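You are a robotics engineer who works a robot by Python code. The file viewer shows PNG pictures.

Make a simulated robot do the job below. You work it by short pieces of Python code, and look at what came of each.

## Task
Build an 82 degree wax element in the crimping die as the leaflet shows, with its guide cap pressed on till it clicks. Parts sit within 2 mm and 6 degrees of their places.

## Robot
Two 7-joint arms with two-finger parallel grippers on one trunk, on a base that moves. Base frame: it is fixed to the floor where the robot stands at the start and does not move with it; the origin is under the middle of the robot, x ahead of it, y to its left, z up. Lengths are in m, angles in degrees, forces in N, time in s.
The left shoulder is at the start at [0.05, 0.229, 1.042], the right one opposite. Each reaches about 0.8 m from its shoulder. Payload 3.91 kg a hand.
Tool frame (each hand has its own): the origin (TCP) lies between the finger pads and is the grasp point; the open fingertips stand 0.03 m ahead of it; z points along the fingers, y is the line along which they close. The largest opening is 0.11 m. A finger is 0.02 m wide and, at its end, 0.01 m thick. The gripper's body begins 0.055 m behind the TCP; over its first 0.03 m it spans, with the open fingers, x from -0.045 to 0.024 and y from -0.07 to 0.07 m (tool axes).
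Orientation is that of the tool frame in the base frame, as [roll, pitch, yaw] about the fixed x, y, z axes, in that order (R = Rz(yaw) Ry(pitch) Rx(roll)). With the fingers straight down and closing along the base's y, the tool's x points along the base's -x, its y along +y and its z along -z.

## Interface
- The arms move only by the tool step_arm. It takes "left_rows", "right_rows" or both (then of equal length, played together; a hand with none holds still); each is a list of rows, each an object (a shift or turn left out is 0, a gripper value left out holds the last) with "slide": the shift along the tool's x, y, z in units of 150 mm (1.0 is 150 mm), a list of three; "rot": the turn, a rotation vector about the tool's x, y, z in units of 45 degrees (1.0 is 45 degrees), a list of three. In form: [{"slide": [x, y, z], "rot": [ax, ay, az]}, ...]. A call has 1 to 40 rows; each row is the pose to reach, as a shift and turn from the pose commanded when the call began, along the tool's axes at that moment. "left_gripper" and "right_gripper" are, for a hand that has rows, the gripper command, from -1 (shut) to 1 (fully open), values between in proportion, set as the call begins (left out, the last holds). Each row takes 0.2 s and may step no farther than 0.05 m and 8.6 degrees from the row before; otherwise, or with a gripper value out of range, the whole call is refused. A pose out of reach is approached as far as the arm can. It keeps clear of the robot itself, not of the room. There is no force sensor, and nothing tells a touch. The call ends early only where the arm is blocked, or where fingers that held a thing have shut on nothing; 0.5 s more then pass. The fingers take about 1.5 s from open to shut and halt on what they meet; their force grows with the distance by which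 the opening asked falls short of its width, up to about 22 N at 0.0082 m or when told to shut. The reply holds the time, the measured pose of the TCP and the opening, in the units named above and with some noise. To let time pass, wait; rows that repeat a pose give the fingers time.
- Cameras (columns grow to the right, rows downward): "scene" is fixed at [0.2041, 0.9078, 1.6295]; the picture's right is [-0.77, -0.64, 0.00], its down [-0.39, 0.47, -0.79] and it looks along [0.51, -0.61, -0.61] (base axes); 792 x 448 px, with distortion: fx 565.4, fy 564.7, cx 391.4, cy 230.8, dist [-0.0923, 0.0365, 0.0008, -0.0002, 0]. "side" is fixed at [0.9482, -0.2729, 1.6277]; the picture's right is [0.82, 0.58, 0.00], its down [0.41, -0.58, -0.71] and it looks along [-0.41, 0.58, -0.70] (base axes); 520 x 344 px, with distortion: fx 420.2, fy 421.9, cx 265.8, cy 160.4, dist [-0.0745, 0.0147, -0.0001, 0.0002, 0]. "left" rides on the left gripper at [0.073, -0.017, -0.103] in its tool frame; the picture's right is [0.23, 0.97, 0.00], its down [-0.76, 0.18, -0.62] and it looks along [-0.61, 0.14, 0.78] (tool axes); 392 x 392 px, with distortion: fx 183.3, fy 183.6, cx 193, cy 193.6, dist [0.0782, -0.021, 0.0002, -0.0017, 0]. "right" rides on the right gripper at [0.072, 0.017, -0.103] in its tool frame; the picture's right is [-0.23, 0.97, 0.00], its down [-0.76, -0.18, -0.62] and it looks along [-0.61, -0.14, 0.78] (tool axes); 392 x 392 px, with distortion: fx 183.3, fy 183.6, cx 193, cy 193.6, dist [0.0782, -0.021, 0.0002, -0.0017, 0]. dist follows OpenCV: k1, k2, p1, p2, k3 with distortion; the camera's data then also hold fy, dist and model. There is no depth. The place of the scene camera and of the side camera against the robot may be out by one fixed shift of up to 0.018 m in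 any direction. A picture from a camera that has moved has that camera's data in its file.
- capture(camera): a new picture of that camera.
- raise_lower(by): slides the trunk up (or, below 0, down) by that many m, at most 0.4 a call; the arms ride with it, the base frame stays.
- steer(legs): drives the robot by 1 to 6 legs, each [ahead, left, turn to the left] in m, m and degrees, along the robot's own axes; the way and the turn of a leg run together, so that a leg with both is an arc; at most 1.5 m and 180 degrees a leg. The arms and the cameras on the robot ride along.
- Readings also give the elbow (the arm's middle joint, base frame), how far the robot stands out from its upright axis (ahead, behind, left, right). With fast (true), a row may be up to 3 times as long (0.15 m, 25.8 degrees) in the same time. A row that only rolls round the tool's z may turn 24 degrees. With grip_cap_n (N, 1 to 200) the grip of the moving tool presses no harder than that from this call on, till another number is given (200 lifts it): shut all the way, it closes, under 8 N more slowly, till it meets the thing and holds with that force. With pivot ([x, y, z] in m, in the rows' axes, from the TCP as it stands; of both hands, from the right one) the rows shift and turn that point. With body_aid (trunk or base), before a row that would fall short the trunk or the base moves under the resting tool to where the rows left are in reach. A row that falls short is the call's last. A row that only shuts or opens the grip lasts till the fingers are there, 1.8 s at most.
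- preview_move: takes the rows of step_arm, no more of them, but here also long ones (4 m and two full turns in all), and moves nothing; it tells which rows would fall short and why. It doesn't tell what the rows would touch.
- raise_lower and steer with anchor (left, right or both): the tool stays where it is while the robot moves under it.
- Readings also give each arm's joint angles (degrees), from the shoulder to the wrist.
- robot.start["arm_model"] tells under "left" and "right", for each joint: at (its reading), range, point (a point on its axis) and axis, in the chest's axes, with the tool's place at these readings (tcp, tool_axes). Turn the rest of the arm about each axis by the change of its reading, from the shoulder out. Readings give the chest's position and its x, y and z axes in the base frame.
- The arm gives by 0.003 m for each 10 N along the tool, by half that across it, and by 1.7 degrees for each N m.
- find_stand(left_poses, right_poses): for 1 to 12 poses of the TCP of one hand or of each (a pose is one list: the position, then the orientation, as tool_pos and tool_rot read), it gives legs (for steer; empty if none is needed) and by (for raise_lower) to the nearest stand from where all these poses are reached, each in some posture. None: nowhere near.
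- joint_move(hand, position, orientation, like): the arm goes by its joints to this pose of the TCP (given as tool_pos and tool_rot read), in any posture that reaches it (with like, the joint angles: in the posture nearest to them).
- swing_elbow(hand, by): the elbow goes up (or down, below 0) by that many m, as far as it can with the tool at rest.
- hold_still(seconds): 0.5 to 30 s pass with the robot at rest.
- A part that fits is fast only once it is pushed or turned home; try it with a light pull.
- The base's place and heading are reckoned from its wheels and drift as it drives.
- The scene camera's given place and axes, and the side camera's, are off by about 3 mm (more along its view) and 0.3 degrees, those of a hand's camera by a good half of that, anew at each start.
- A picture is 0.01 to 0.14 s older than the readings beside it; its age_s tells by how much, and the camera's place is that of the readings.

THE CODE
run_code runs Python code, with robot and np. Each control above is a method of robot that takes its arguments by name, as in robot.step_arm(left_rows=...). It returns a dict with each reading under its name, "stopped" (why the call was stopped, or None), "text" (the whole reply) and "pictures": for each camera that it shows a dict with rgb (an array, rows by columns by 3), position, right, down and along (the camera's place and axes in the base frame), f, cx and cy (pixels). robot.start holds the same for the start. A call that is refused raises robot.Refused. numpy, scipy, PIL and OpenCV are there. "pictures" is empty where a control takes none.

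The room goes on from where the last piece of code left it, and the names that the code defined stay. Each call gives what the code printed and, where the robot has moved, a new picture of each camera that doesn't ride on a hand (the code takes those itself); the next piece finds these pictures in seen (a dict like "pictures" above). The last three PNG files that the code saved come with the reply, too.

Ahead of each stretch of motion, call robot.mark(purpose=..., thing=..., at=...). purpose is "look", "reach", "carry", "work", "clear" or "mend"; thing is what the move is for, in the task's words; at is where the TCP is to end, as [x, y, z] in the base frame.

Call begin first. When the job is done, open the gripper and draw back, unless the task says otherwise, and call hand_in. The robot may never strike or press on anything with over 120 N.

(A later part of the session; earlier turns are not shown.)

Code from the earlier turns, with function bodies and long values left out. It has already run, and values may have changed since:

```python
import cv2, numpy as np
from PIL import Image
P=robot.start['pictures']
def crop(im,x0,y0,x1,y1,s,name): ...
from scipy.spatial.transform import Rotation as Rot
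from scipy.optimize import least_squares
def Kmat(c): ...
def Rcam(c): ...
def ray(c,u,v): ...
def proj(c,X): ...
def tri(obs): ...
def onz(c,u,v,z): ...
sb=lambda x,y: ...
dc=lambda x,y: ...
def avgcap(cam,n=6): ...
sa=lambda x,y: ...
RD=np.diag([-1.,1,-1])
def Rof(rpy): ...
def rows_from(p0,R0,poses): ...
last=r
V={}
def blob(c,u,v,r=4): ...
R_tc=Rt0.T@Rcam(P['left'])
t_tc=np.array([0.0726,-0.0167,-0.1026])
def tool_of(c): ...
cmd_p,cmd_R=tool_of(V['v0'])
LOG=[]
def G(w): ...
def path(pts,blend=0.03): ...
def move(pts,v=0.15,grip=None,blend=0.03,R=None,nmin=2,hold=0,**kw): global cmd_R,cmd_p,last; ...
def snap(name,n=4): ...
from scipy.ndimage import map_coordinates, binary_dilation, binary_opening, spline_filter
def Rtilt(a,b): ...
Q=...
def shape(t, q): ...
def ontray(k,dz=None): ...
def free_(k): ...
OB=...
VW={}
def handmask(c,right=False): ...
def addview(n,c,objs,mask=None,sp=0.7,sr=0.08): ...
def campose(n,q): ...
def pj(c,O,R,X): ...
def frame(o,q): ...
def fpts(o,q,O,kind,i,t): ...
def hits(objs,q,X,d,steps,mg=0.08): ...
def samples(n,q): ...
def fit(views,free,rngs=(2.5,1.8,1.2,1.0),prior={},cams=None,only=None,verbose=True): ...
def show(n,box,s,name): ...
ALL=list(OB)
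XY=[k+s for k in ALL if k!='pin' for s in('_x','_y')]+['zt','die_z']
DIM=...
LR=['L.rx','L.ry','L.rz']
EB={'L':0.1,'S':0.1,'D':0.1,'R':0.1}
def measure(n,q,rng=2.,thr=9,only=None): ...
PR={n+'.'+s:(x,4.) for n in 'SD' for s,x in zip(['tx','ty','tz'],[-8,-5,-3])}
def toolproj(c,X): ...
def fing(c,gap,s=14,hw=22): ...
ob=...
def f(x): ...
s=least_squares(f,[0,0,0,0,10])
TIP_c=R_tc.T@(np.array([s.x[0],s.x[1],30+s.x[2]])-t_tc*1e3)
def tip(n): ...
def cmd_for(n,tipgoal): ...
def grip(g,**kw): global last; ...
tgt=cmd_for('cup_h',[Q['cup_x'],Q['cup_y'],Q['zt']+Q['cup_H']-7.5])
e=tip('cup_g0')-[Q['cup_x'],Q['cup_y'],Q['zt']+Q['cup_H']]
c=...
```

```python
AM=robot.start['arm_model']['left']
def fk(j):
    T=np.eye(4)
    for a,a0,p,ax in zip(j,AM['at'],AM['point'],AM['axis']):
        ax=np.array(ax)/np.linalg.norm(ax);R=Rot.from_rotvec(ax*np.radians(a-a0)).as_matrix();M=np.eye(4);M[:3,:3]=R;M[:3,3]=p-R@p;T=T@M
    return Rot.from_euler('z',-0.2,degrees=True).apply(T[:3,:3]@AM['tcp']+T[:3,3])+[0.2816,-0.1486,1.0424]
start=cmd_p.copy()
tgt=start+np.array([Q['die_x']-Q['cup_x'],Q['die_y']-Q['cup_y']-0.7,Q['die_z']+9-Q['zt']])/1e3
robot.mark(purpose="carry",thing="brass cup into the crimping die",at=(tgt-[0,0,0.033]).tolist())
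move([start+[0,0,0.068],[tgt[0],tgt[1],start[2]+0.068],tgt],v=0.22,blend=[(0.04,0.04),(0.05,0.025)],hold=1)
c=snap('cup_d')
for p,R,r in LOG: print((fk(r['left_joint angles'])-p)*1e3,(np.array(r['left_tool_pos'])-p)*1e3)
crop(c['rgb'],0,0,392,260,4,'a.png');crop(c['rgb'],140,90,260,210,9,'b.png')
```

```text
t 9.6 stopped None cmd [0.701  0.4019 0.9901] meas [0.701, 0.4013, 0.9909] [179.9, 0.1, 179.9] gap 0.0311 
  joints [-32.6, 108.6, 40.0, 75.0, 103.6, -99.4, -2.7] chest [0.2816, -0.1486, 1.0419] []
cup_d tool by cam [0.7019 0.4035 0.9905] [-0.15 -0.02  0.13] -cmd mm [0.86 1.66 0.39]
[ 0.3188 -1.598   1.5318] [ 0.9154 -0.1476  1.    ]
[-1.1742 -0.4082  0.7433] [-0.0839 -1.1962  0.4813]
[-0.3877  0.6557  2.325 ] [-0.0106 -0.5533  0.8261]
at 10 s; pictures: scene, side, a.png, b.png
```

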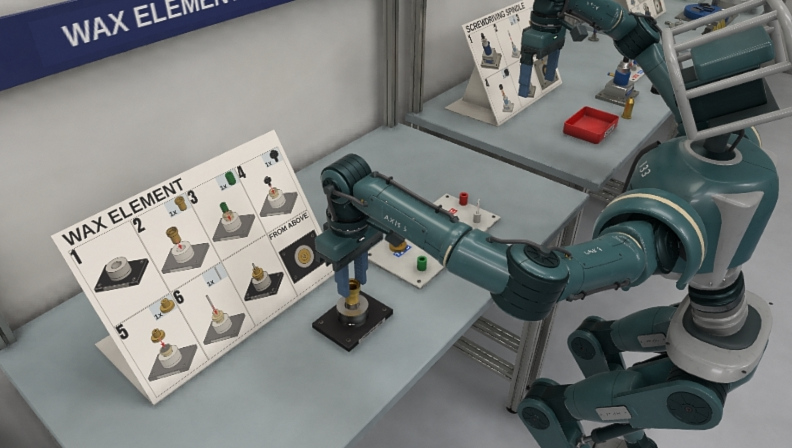

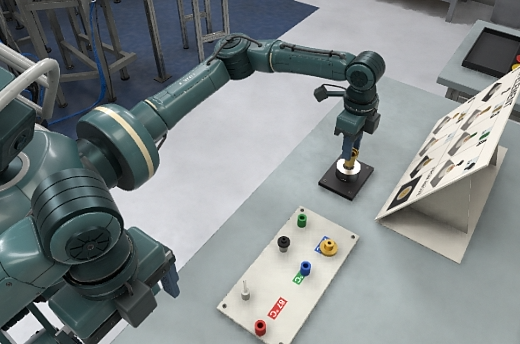

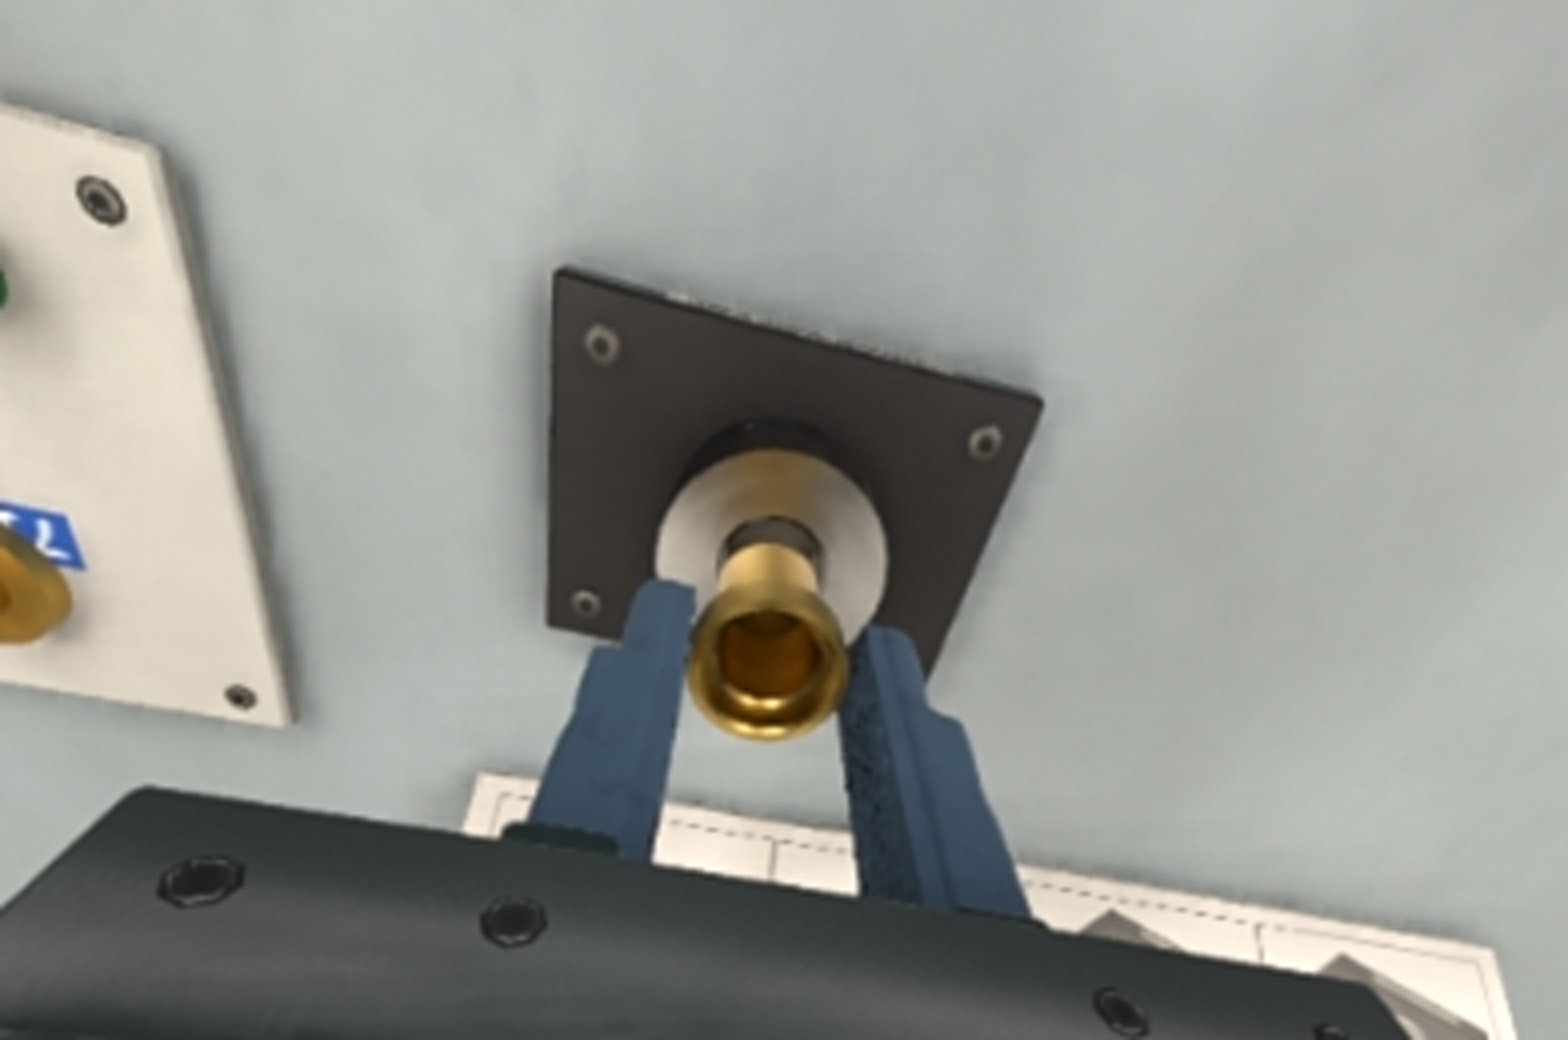

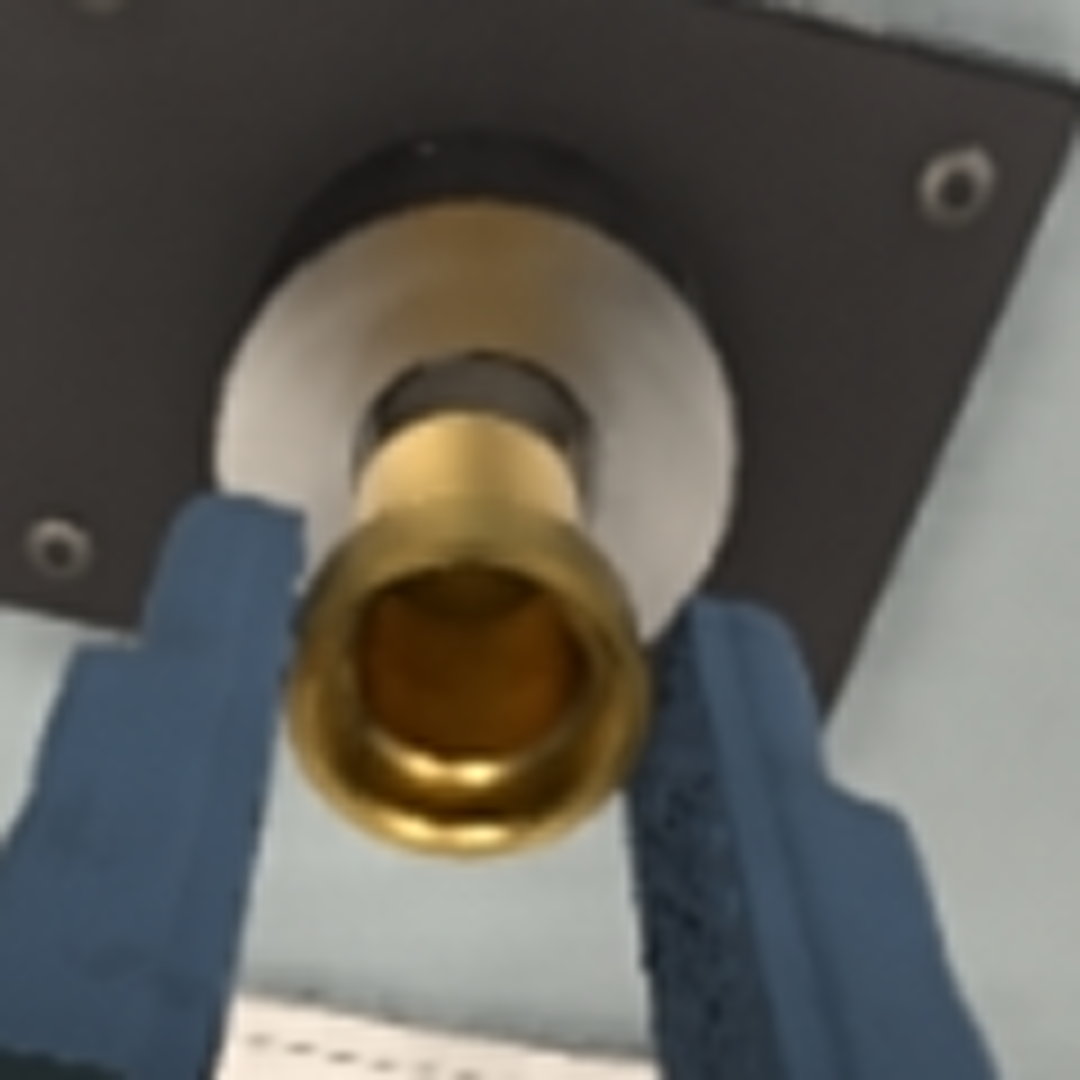

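```python
import inspect
print(last['left_elbow'])
RCN=RD@R_tc   # nominal camera axes with the tool straight down
def held(k,typ,n):
    def f(q):
        O,R=campose(n,q);M=R@RCN.T;p=O+R@TIP_c+M@np.array([q[k+'_x'],q[k+'_y'],q[k+'_z']]);ax=M@Rtilt(q[k+'_a'],q[k+'_b'])[:,2]
        return (*p,np.degrees(ax[0]),np.degrees(ax[1]))
    OB[k+'@'+n]=(typ,f);return k+'@'+n
def sethold(k,x,y,z):
    Q.update({k+'_x':x,k+'_y':y,k+'_z':z,k+'_a':0.,k+'_b':0.})
_shape0=shape
def shape(t,q):
    if t=='dscr': return [],[(q['dscr_r'],0,'a'),(q['dscr_ri'],0,'a')],[]
    return _shape0(t,q)
Q.update(dscr_r=4.,dscr_ri=1.8,dp_z=896.5)
for k,(u,v) in dict(d1=(601,345),d2=(985,441),d3=(585,604)).items():
    X=onz(V['cup_d'],(u+.5)/4-.5,(v+.5)/4-.5,0.8965)*1e3;Q[k+'_x'],Q[k+'_y']=X[:2];print(X)
Q['d4_x']=Q['d2_x']+Q['d3_x']-Q['d1_x'];Q['d4_y']=Q['d2_y']+Q['d3_y']-Q['d1_y']
DS=['d1','d2','d3','d4']
for k in DS: OB[k]=('dscr',(lambda k:lambda q:(q[k+'_x'],q[k+'_y'],q['dp_z'],0,0))(k))
e=np.array([Q['cup_x'],Q['cup_y'],Q['zt']])-tip('cup_g0');sethold('cupH',*e);print(e)
REST=[o for o in ALL if o!='cup']
addview('cup_g1',V['cup_g1'],REST+[held('cupH','cup','cup_g1')],handmask(V['cup_g1']),sp=3)
addview('cup_d',V['cup_d'],REST+DS+[held('cupH','cup','cup_d')],handmask(V['cup_d']))
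fit(['cup_g1'],['cupH_x','cupH_y'],rngs=(2.5,2,1.5,1))
fit(['cup_d'],[],rngs=(3,2,1.5,1))
DX=[k+s for k in DS for s in('_x','_y')]+['dscr_r','dscr_ri']
fit(list(VW),XY+DIM+LR+DX+['cupH_x','cupH_y'],rngs=(1.5,1.2,1),prior=PR)
fit(['cup_d'],['cupH_x','cupH_y','cupH_a','cupH_b'],rngs=(1,1),cams=[])
print('cup bottom',np.round(OB['cupH@cup_d'][1](Q),2),'die',Q['die_x'],Q['die_y'],Q['die_z'])
show('cup_d',(125,70,265,200),8,'a.png');
```

```text
[0.4066, 0.3693, 1.1247]
[667.8713 355.7504 896.5   ]
[666.9061 449.9368 896.5   ]
[732.7766 355.8077 896.5   ]
[  1.0725  -0.9153 -28.7474]
{'cup_g1': (1000, 0.21)}
cupH_x 1.05±0.05; cupH_y -0.30±0.06
  cup_g1 [-0.01 -1.04 -0.79  0.02 -0.02 -0.06]
{'cup_d': (388, 0.38)}

  cup_d [ 0.79 -1.75 -2.16  0.01  0.01 -0.08]
{'S': (744, 0.23), 'D': (698, 0.24), 'R': (227, 0.32), 'v0': (608, 0.24), 'cup_h': (863, 0.2), 'cup_g0': (969, 0.21), 'cup_g1': (1001, 0.19), 'cup_d': (414, 0.28)}
cup_x 737.58±0.44; cup_y 31.80±0.39; green_x 687.87±0.43; green_y 216.81±0.42; blue_x 754.92±0.43; blue_y 122.10±0.40; red_x 752.06±0.48; red_y -24.99±0.44; bs_x 690.03±0.41; bs_y 142.01±0.39; boot_x 690.09±0.40; boot_y 142.66±0.38; cap_x 765.93±0.45; cap_y 194.69±0.44; ps_x 690.74±0.44; ps_y 12.96±0.39; die_x 700.71±0.58; die_y 402.61±0.55; h1_x 668.57±0.51; h1_y 250.10±0.52; h2_x 794.16±0.54; h2_y 250.67±0.54; h3_x 670.11±0.46; h3_y -24.93±0.41; h4_x 795.41±0.56; h4_y -24.46±0.49; zt 890.23±0.48; die_z 922.13±0.49; scr_r 4.08±0.03; cup_rb 11.67±0.07; cup_h1 28.39±0.36; cup_rc 15.84±0.04; cup_H 37.16±0.16; cup_ri 13.78±0.04; pel_r 9.51±0.03; pel_H 23.50±0.10; pel_ri 4.89±0.04; bs_r 8.81±0.05; bs_H 21.32±0.18; boot_rf 12.55±0.03; boot_tf 5.27±0.12; boot_rk 5.91±0.04; boot_H 12.59±0.12; boot_ri 2.65±0.09; cap_rf 18.37±0.06; cap_hf 7.35±0.15; cap_rb 9.44±0.05; cap_H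 22.31±0.12; cap_ri 3.81±0.10; ps_r 7.92±0.04; ps_H 21.12±0.32; die_r 28.09±0.08; die_ri 13.23±0.10; L.rx 0.20±0.06; L.ry 0.13±0.07; L.rz 0.04±0.09; d1_x 667.44±0.57; d1_y 355.45±0.56; d2_x 666.33±0.70; d2_y 451.70±0.65; d3_x 732.14±0.65; d3_y 355.70±0.59; d4_x 731.81±4.00; d4_y 449.99±4.00; dscr_r 3.69±0.11; dscr_ri 1.72±0.13; cupH_x 1.07±0.09; cupH_y -0.29±0.05
  S [-10.06  -1.15  -4.25  -0.19  -0.    -0.09]
  D [-6.21 -1.7  -2.35  0.03  0.13 -0.05]
  R [-1.88  1.86  1.53 -0.04  0.03 -0.16]
  v0 [-0.18  0.36  0.47  0.01  0.01  0.06]
  cup_h [0.16 0.8  0.49 0.   0.01 0.02]
  cup_g0 [ 0.21 -0.72 -1.09  0.    0.01 -0.04]
  cup_g1 [ 0.1  -0.73 -1.04  0.02  0.   -0.04]
  cup_d [-0.02 -1.13  0.12  0.   -0.01  0.02]
{'cup_d': (426, 0.26)}
cupH_x 1.01±0.10; cupH_y -0.46±0.11; cupH_a 0.19±0.19; cupH_b 0.34±0.22
cup bottom [701.29 401.92 931.56   0.29  -0.02] die 700.7055227346535 402.60882222934094 922.1318941026309
at 10 s; pictures: a.png
```

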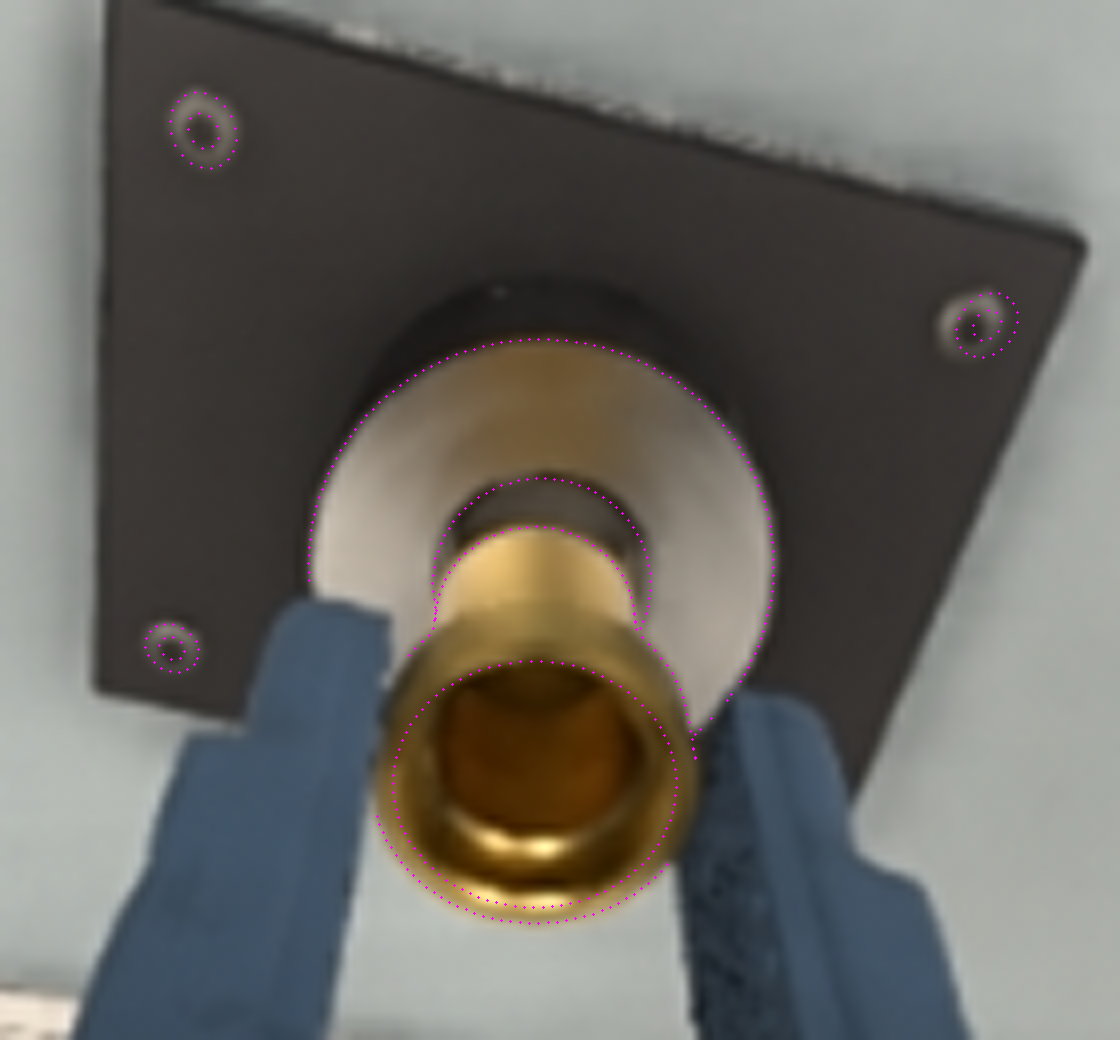

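```python
def backz(n,u,v,z):
    O,R=campose(n,Q);c=dict(VW[n]['c']);c.update(position=O,right=R[:,0],down=R[:,1],along=R[:,2]);return onz(c,u,v,z)
Q['d2_x'],Q['d2_y']=backz('cup_d',125+972.5/8-.5,70+325.5/8-.5,Q['dp_z'])[:2]
Q['d4_x']=Q['d2_x']+Q['d3_x']-Q['d1_x'];Q['d4_y']=Q['d2_y']+Q['d3_y']-Q['d1_y']
fit(list(VW),XY+DIM+LR+DX+['cupH_x','cupH_y'],rngs=(1,1),prior=PR,verbose=False)
b=np.array(OB['cupH@cup_d'][1](Q)[:3]);d=(np.array([Q['die_x'],Q['die_y'],Q['die_z']])-b)/1e3;print(d,[round(Q[k],2) for k in DX])
top=cmd_p+d
robot.mark(purpose="carry",thing="brass cup into the crimping die",at=(top-[0,0,0.0235]).tolist())
move([top+[0,0,0.004],top-[0,0,0.0235]],v=0.04,blend=0.003)
c=snap('cup_in');addview('cup_in',c,REST+DS+[held('cupH','cup','cup_in')],handmask(c))
fit(['cup_in'],[],rngs=(3,2,1.5),only=['die','h1','h2','cap']);fit(['cup_in'],['cupH_x','cupH_y'],rngs=(1.2,1))
print('cup bottom',np.round(OB['cupH@cup_in'][1](Q),2),'die',Q['die_x'],Q['die_y'],Q['die_z'])
show('cup_in',(120,70,275,205),8,'a.png')
def fixedlook(name='b.png',n=3):
    global Sx,Dx
    Sx=avgcap('scene',n);Dx=avgcap('side',n)
    Image.fromarray(np.hstack([cv2.resize(Sx['rgb'][255:335,322:382],None,fx=12,fy=12,interpolation=cv2.INTER_CUBIC),cv2.resize(Dx['rgb'][128:188,324:374],None,fx=16,fy=16,interpolation=cv2.INTER_CUBIC)])).save(name)
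fixedlook()
```

```text
[-0.0005  0.0008 -0.0101] [np.float64(667.54), np.float64(355.18), np.float64(667.09), np.float64(449.78), np.float64(732.45), np.float64(355.38), np.float64(731.38), np.float64(450.18), np.float64(3.81), np.float64(1.74)]
t 11.1 stopped None cmd [0.7005 0.4027 0.9564] meas [0.7001, 0.4022, 0.963] [179.5, 0.4, 180.0] gap 0.0311 
  joints [-33.8, 106.2, 38.4, 78.1, 102.0, -95.7, -1.4] chest [0.2811, -0.1487, 1.0421] []
cup_in tool by cam [0.7008 0.4028 0.961 ] [-0.6  -0.38 -0.09] -cmd mm [0.25 0.08 4.54]
{'cup_in': (170, 0.23)}

  cup_in [-0.75 -0.35  1.05 -0.15 -0.06 -0.05]
{'cup_in': (389, 0.23)}
cupH_x 1.06±0.06; cupH_y -0.32±0.07
  cup_in [-0.49 -0.46  0.51 -0.06 -0.04 -0.06]
cup bottom [700.33 402.13 902.51  -0.13  -0.39] die 700.7851818735041 402.60503130064086 921.945131457739
at 11 s; pictures: scene, side, a.png, b.png
```

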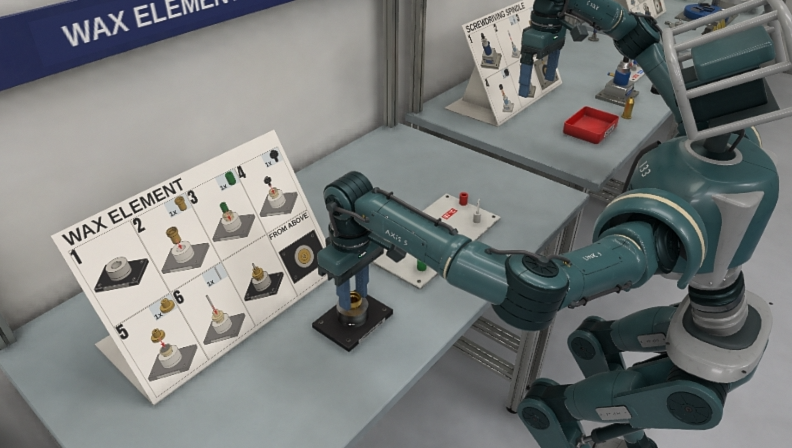

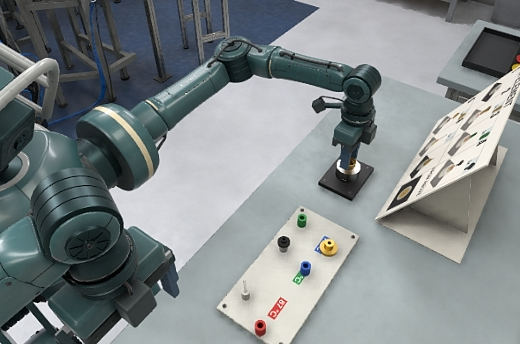

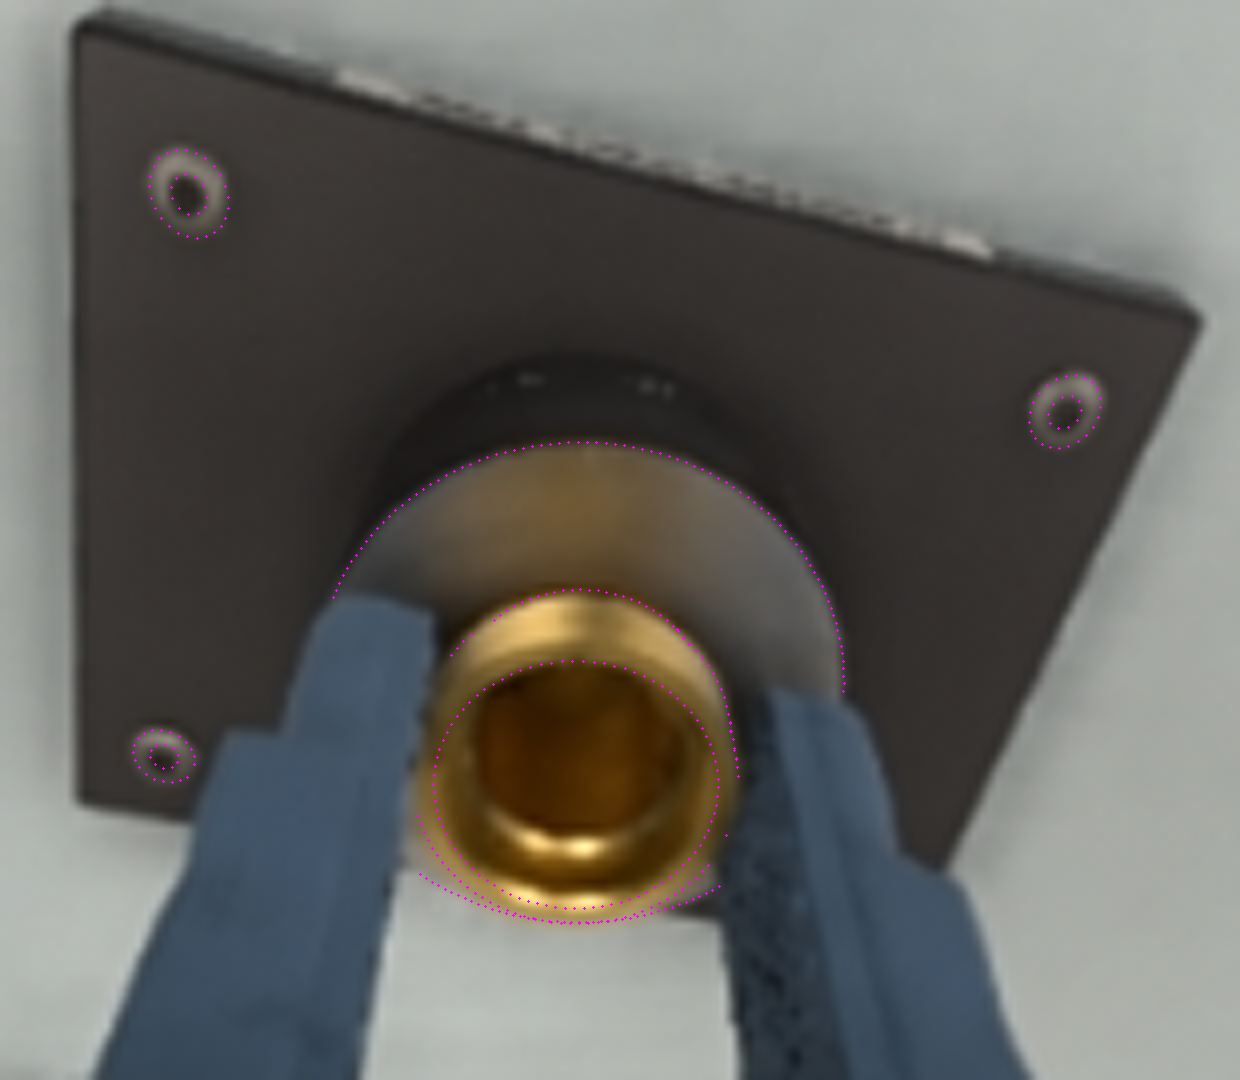

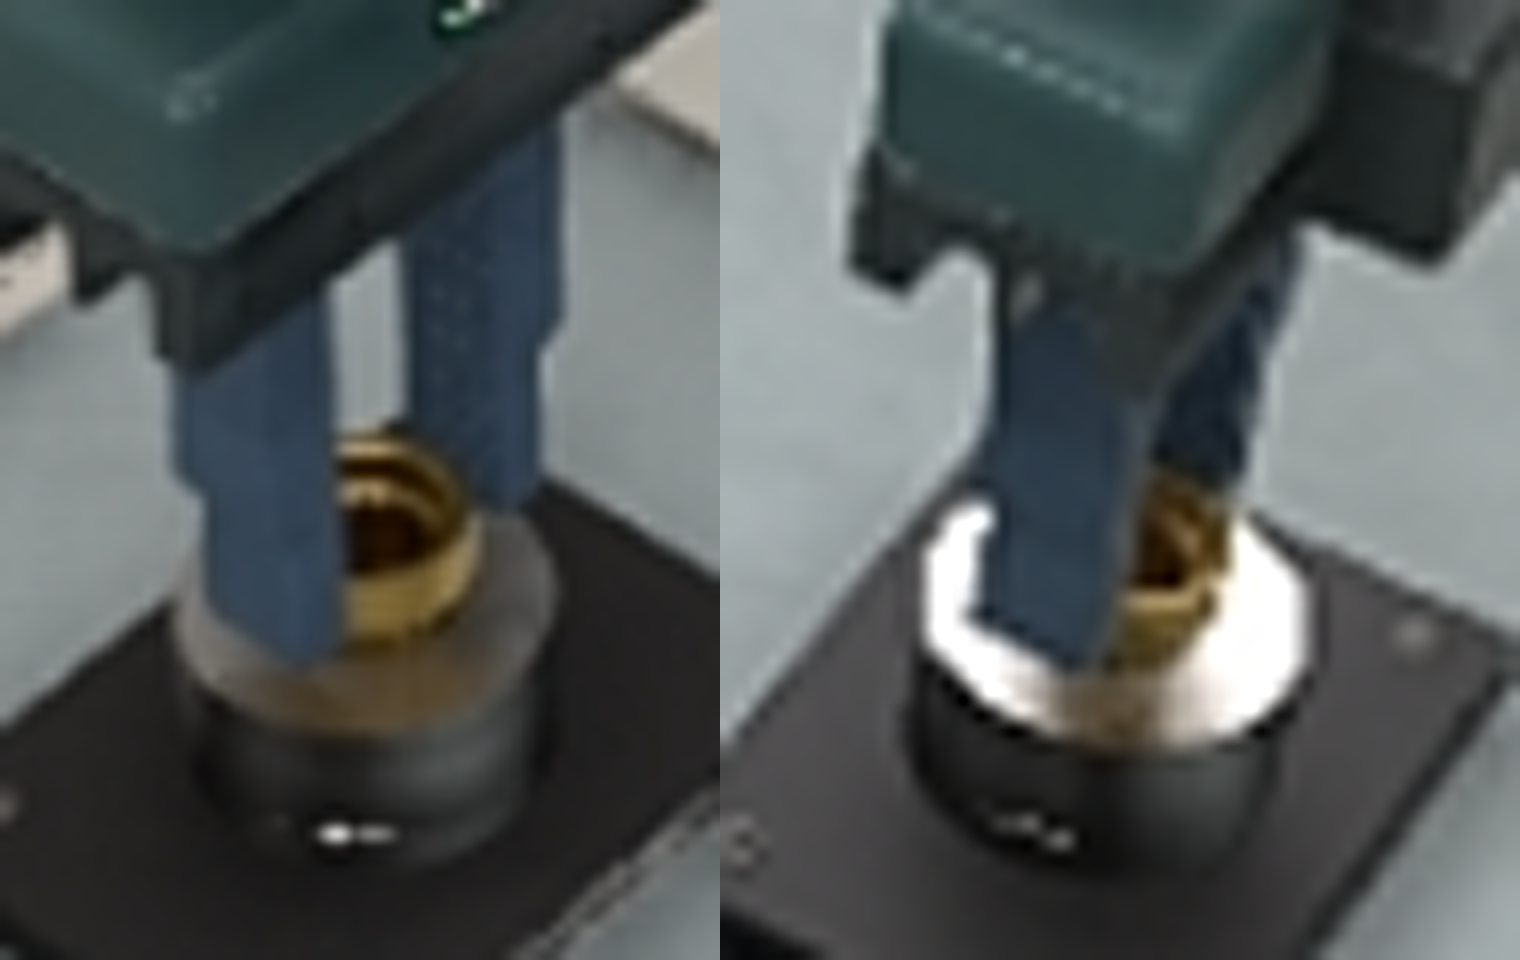

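```python
OFF=np.array([-0.8,-0.3,-29.7])
robot.mark(purpose="clear",thing="brass cup in the crimping die",at=(cmd_p+[0,0,0.004]).tolist())
move([cmd_p+[0,0,0.004]],v=0.02,grip=G(0.044))
assert last['left_finger_gap']>0.04
c=snap('cup_rel')
tgt=(np.array([Q['green_x'],Q['green_y'],Q['zt']+Q['pel_H']-6.5])-OFF)/1e3
robot.mark(purpose="reach",thing="green 82 degree wax pellet",at=tgt.tolist())
move([[*cmd_p[:2],1.0],[*tgt[:2],0.995],tgt],v=0.18,blend=[(0.02,0.04),(0.05,0.035)],hold=1)
c=snap('pel_g0')
OB['cupD']=('cup',free_('cupD'));Q.update(cupD_x=Q['die_x'],cupD_y=Q['die_y'],cupD_z=902.3,cupD_a=0.,cupD_b=0.)
addview('cup_rel',V['cup_rel'],REST+DS+['cupD'],handmask(V['cup_rel']));addview('pel_g0',c,REST+DS+['cupD'],handmask(c))
fit(['cup_rel'],[],rngs=(3,2,1.5),only=['die','h1','h2','cap','cupD']);fit(['pel_g0'],[],rngs=(3,2,1.5,1))
GL=XY+DIM+LR+DX+['dp_z','cupH_x','cupH_y','cupD_x','cupD_y','cupD_z']
fit(list(VW),GL,rngs=(1.2,1),prior=PR)
e=tip('pel_g0')-[Q['green_x'],Q['green_y'],Q['zt']+Q['pel_H']];print('tip-top',e,'off',tip('pel_g0')-cmd_p*1e3)
show('cup_rel',(120,70,275,205),8,'a.png');show('pel_g0',(0,0,392,240),4,'b.png');
```

```text
t 12.0 stopped None cmd [0.7005 0.4027 0.9604] meas [0.6995, 0.4027, 0.9607] [179.8, 0.0, 180.0] gap 0.0442 
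  joints [-34.0, 106.4, 38.3, 77.9, 102.4, -95.9, -1.6] chest [0.2816, -0.1486, 1.0419] []
cup_rel tool by cam [0.6997 0.4023 0.9596] [-0.17  0.04 -0.07] -cmd mm [-0.8  -0.4  -0.83]
t 14.6 stopped None cmd [0.6888 0.2172 0.9367] meas [0.6878, 0.218, 0.9366] [179.8, -0.1, 180.0] gap 0.0442 
  joints [-37.5, 112.3, 42.4, 108.2, 107.3, -87.3, 32.5] chest [0.2816, -0.1486, 1.0427] []
pel_g0 tool by cam [0.6886 0.217  0.938 ] [-0.19 -0.03  0.05] -cmd mm [-0.2  -0.17  1.26]
{'cup_rel': (362, 0.35)}

  cup_rel [ 0.39  0.14  1.24 -0.13 -0.02 -0.05]
{'pel_g0': (619, 0.29)}

  pel_g0 [ 0.2   0.66 -0.36 -0.18  0.03  0.15]
{'S': (740, 0.24), 'D': (701, 0.27), 'R': (229, 0.32), 'v0': (605, 0.25), 'cup_h': (863, 0.2), 'cup_g0': (961, 0.21), 'cup_g1': (997, 0.19), 'cup_d': (451, 0.21), 'cup_in': (390, 0.22), 'cup_rel': (431, 0.24), 'pel_g0': (622, 0.21)}
cup_x 737.97±0.40; cup_y 31.82±0.34; green_x 688.01±0.32; green_y 216.80±0.30; blue_x 755.14±0.36; blue_y 122.16±0.33; red_x 752.41±0.45; red_y -25.10±0.39; bs_x 690.21±0.33; bs_y 142.08±0.31; boot_x 690.25±0.32; boot_y 142.84±0.30; cap_x 766.14±0.35; cap_y 194.83±0.34; ps_x 690.97±0.40; ps_y 12.91±0.34; die_x 700.80±0.40; die_y 402.44±0.38; h1_x 668.59±0.33; h1_y 250.44±0.33; h2_x 794.45±0.40; h2_y 251.07±0.41; h3_x 670.31±0.43; h3_y -25.06±0.37; h4_x 795.86±0.52; h4_y -24.56±0.44; zt 889.63±0.36; die_z 921.96±0.36; scr_r 4.09±0.03; cup_rb 11.73±0.07; cup_h1 27.81±0.24; cup_rc 15.87±0.03; cup_H 37.03±0.14; cup_ri 13.90±0.03; pel_r 9.53±0.02; pel_H 23.58±0.09; pel_ri 4.91±0.04; bs_r 8.83±0.05; bs_H 21.16±0.13; boot_rf 12.56±0.03; boot_tf 5.28±0.11; boot_rk 5.93±0.04; boot_H 12.67±0.11; boot_ri 2.58±0.09; cap_rf 18.40±0.05; cap_hf 7.31±0.13; cap_rb 9.45±0.05; cap_H 22.33±0.11; cap_ri 3.82±0.10; ps_r 7.94±0.04; ps_H 21.01±0.32; die_r 28.03±0.05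; die_ri 13.48±0.06; L.rx 0.11±0.05; L.ry 0.07±0.06; L.rz 0.05±0.08; d1_x 667.63±0.37; d1_y 354.81±0.36; d2_x 666.97±0.45; d2_y 449.51±0.44; d3_x 732.70±0.44; d3_y 355.06±0.39; d4_x 731.38±4.00; d4_y 450.18±4.00; dscr_r 3.83±0.05; dscr_ri 1.77±0.05; dp_z 896.57±0.40; cupH_x 1.11±0.09; cupH_y -0.39±0.04; cupD_x 700.59±0.40; cupD_y 401.96±0.38; cupD_z 902.22±0.40
  S [-9.9  -2.36 -4.41 -0.13 -0.01 -0.06]
  D [-5.6  -1.65 -1.94  0.02  0.11  0.  ]
  R [-1.78  1.64  1.64 -0.07  0.02 -0.13]
  v0 [-0.33  0.73  0.13  0.05  0.03  0.03]
  cup_h [0.13 0.95 0.18 0.03 0.   0.02]
  cup_g0 [ 0.22 -0.63 -1.48  0.04  0.   -0.04]
  cup_g1 [ 0.12 -0.64 -1.43  0.05 -0.   -0.04]
  cup_d [-0.26 -1.02  1.   -0.06 -0.02 -0.02]
  cup_in [-0.47 -0.52  0.52 -0.06 -0.02 -0.04]
  cup_rel [ 0.54 -0.28  0.45 -0.01 -0.05 -0.01]
  pel_g0 [ 0.25  0.54 -0.82 -0.02  0.05  0.11]
tip-top [-0.7418  0.4272 -6.336 ] off [ -1.4982   0.081  -29.8648]
at 15 s; pictures: scene, side, a.png, b.png
```

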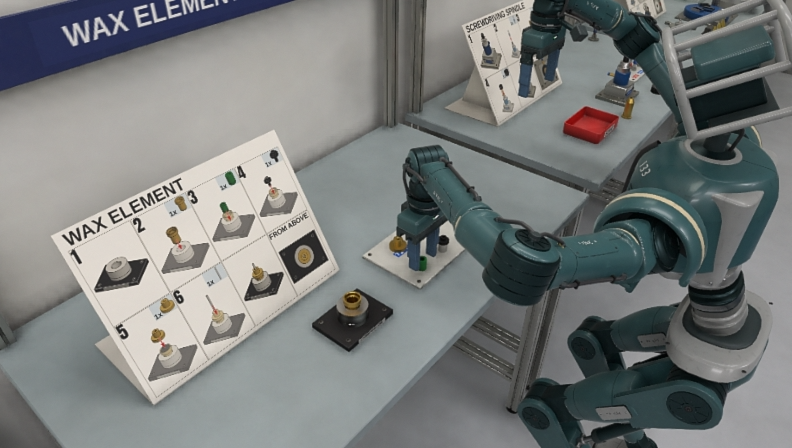

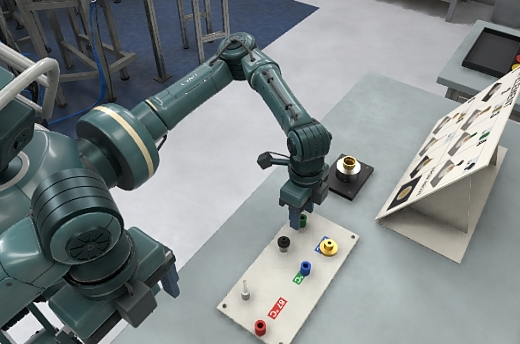

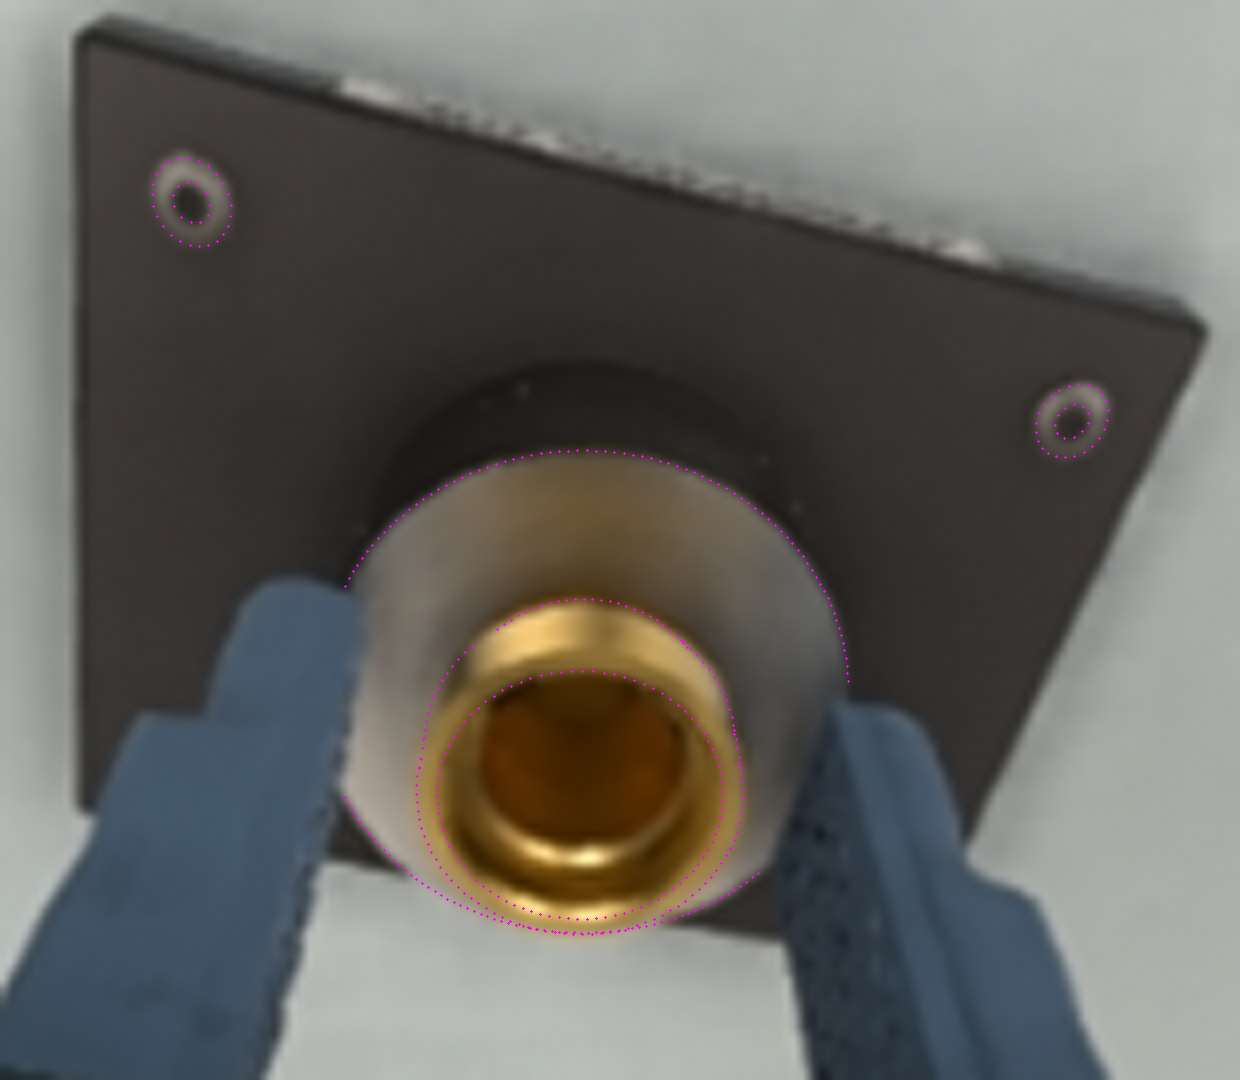

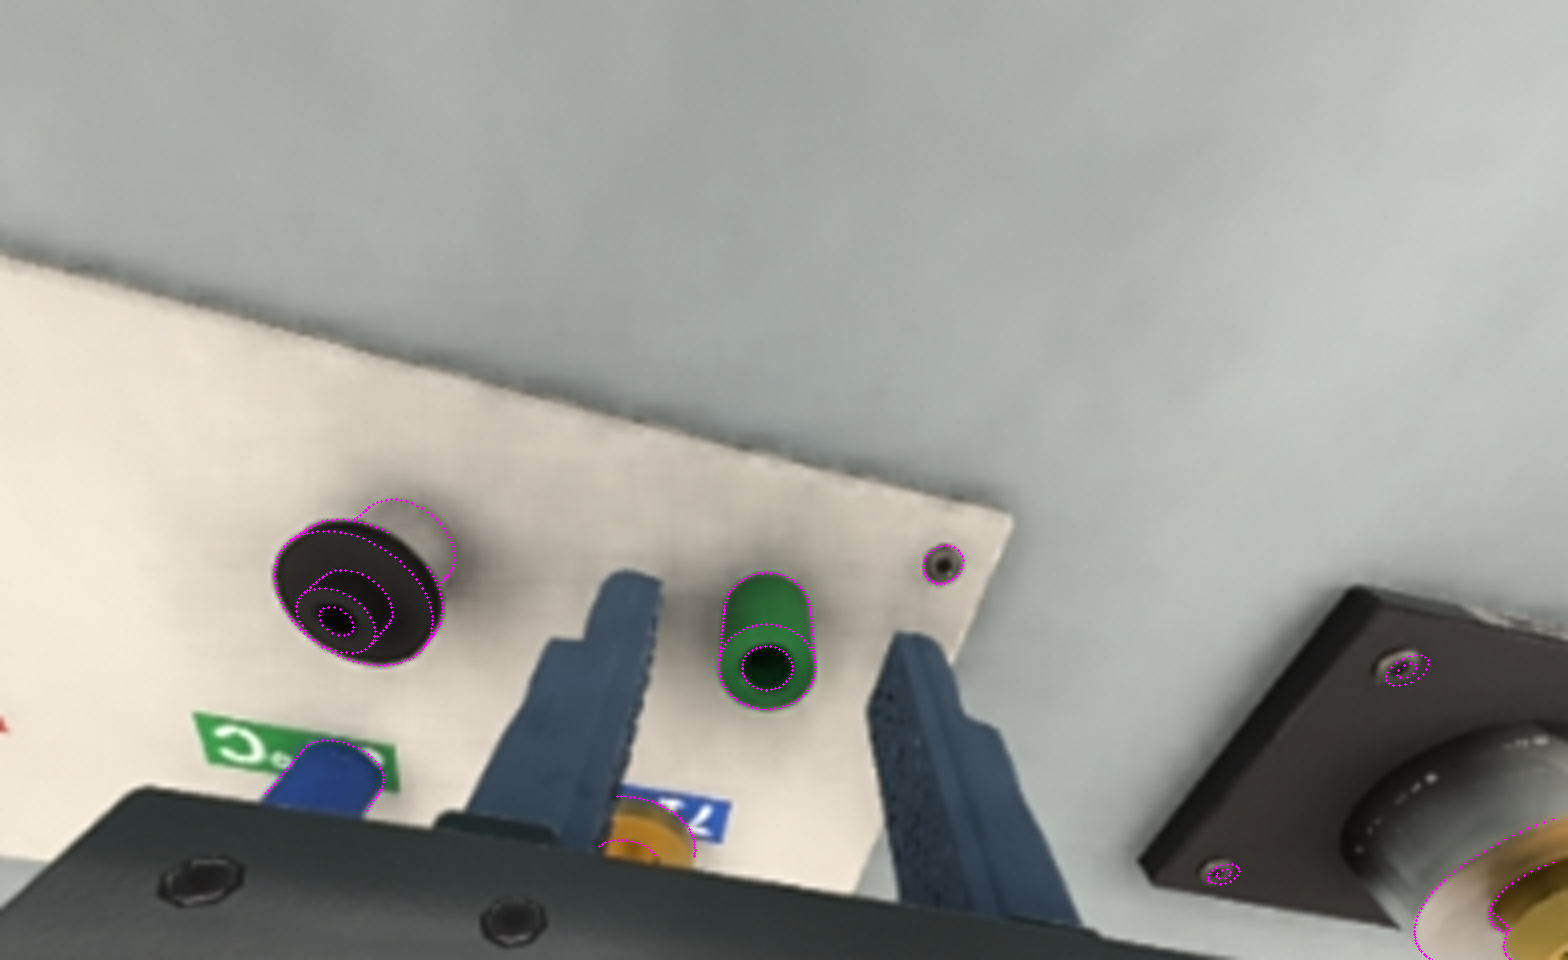

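```python
def vc(n):
    O,R=campose(n,Q);c=dict(VW[n]['c']);c.update(position=O,right=R[:,0],down=R[:,1],along=R[:,2]);return c
def pv(n,X): return pj(VW[n]['c'],*campose(n,Q),np.atleast_2d(np.array(X,float)))
X,e=tri([(vc('pel_g0'),1399.5/4-.5,667.5/4-.5),(vc('cup_rel'),*pv('cup_rel',[Q['d1_x'],Q['d1_y'],Q['dp_z']])[0])]);print(X,e)
for k in DS[:3]: Q[k+'_x'],Q[k+'_y']=backz('cup_rel',*pv('cup_rel',[Q[k+'_x'],Q[k+'_y'],Q['dp_z']])[0],X[2])[:2]
Q['dp_z']=X[2];Q['d4_x']=Q['d2_x']+Q['d3_x']-Q['d1_x'];Q['d4_y']=Q['d2_y']+Q['d3_y']-Q['d1_y']
fit(list(VW),GL,rngs=(1.2,1),prior=PR,verbose=False);print({k:round(Q[k],2) for k in DX+['dp_z','die_x','die_y','die_z','cupD_x','cupD_y','cupD_z','zt']})
grip(-1,grip_cap_n=12)
c=snap('pel_g1');REST.remove('green')
sethold('pelH',*(np.array([Q['green_x'],Q['green_y'],Q['zt']])-tip('pel_g0')))
addview('pel_g1',c,REST+DS+['cupD',held('pelH','pel','pel_g1')],handmask(c),sp=3)
fit(['pel_g1'],['pelH_x','pelH_y'],rngs=(2.5,2,1.5,1))
assert 0.015<last['left_finger_gap']<0.021
H_=lambda k:np.array([Q[k+'_x'],Q[k+'_y'],Q[k+'_z']])
OFFD=tip('cup_d')-V['cup_d']['cmd']*1e3;print(OFFD,tip('cup_rel')-V['cup_rel']['cmd']*1e3)
rim=Q['cupD_z']+Q['cup_H']
tgt=(np.array([Q['cupD_x'],Q['cupD_y'],rim+3])-H_('pelH')-OFFD)/1e3
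robot.mark(purpose="carry",thing="green 82 degree wax pellet into the cup",at=(tgt-[0,0,0.019]).tolist())
move([[*cmd_p[:2],tgt[2]+0.015],tgt+[0,0,0.025],tgt],v=0.18,blend=[(0.04,0.04),(0.04,0.02)],hold=1)
c=snap('pel_d');addview('pel_d',c,REST+DS+['cupD',held('pelH','pel','pel_d')],handmask(c))
fit(['pel_d'],[],rngs=(3,2,1.5),only=['die','h1','h2','cap','cupD']);fit(['pel_d'],['pelH_x','pelH_y','pelH_a','pelH_b'],rngs=(1.2,1))
print('pellet bottom',np.round(OB['pelH@pel_d'][1](Q),2),'cup',H_('cupD'),rim)
show('pel_d',(140,95,250,200),10,'a.png');
```

```text
[667.9796 354.5068 894.8284] [0.06657198262819027, 0.0665719826281181]
{'d1_x': np.float64(668.1), 'd1_y': np.float64(354.2), 'd2_x': np.float64(667.44), 'd2_y': np.float64(450.1), 'd3_x': np.float64(734.01), 'd3_y': np.float64(354.46), 'd4_x': np.float64(733.13), 'd4_y': np.float64(450.44), 'dscr_r': np.float64(3.93), 'dscr_ri': np.float64(1.81), 'dp_z': np.float64(894.54), 'die_x': np.float64(700.9), 'die_y': np.float64(402.3), 'die_z': np.float64(921.75), 'cupD_x': np.float64(700.67), 'cupD_y': np.float64(401.8), 'cupD_z': np.float64(902.08), 'zt': np.float64(889.42)}
t 16.2 None gap 0.0181 [0.6877, 0.2179, 0.9366]
pel_g1 tool by cam [0.6885 0.217  0.938 ] [-0.18 -0.06  0.04] -cmd mm [-0.26 -0.19  1.28]
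{'pel_g1': (559, 0.22)}
pelH_x 1.04±0.07; pelH_y -0.15±0.07
  pel_g1 [ 0.16  0.39 -1.16  0.01  0.05  0.09]
[ -0.8614  -0.0824 -28.3426] [ -1.5887  -1.2811 -30.5789]
t 18.8 stopped None cmd [0.7005 0.402  0.9877] meas [0.6984, 0.4028, 0.987] [179.8, -0.1, 180.0] gap 0.0181 
  joints [-32.6, 107.9, 40.2, 75.9, 103.0, -99.6, -2.1] chest [0.2823, -0.1475, 1.041] []
pel_d tool by cam [0.6998 0.4007 0.9873] [-0.19  0.06 -0.04] -cmd mm [-0.71 -1.34 -0.38]
{'pel_d': (239, 0.19)}

  pel_d [-0.28  0.92  0.28 -0.03 -0.    0.  ]
{'pel_d': (441, 0.23)}
pelH_x 0.75±0.15; pelH_y -0.09±0.15; pelH_a 0.73±0.52; pelH_b -0.19±0.50
  pel_d [-0.21  0.93  0.27 -0.04  0.02  0.01]
pellet bottom [698.77 401.05 940.02   0.89  -0.42] cup [700.6725 401.8009 902.0789] 939.0654158806223
at 19 s; pictures: scene, side, a.png
```

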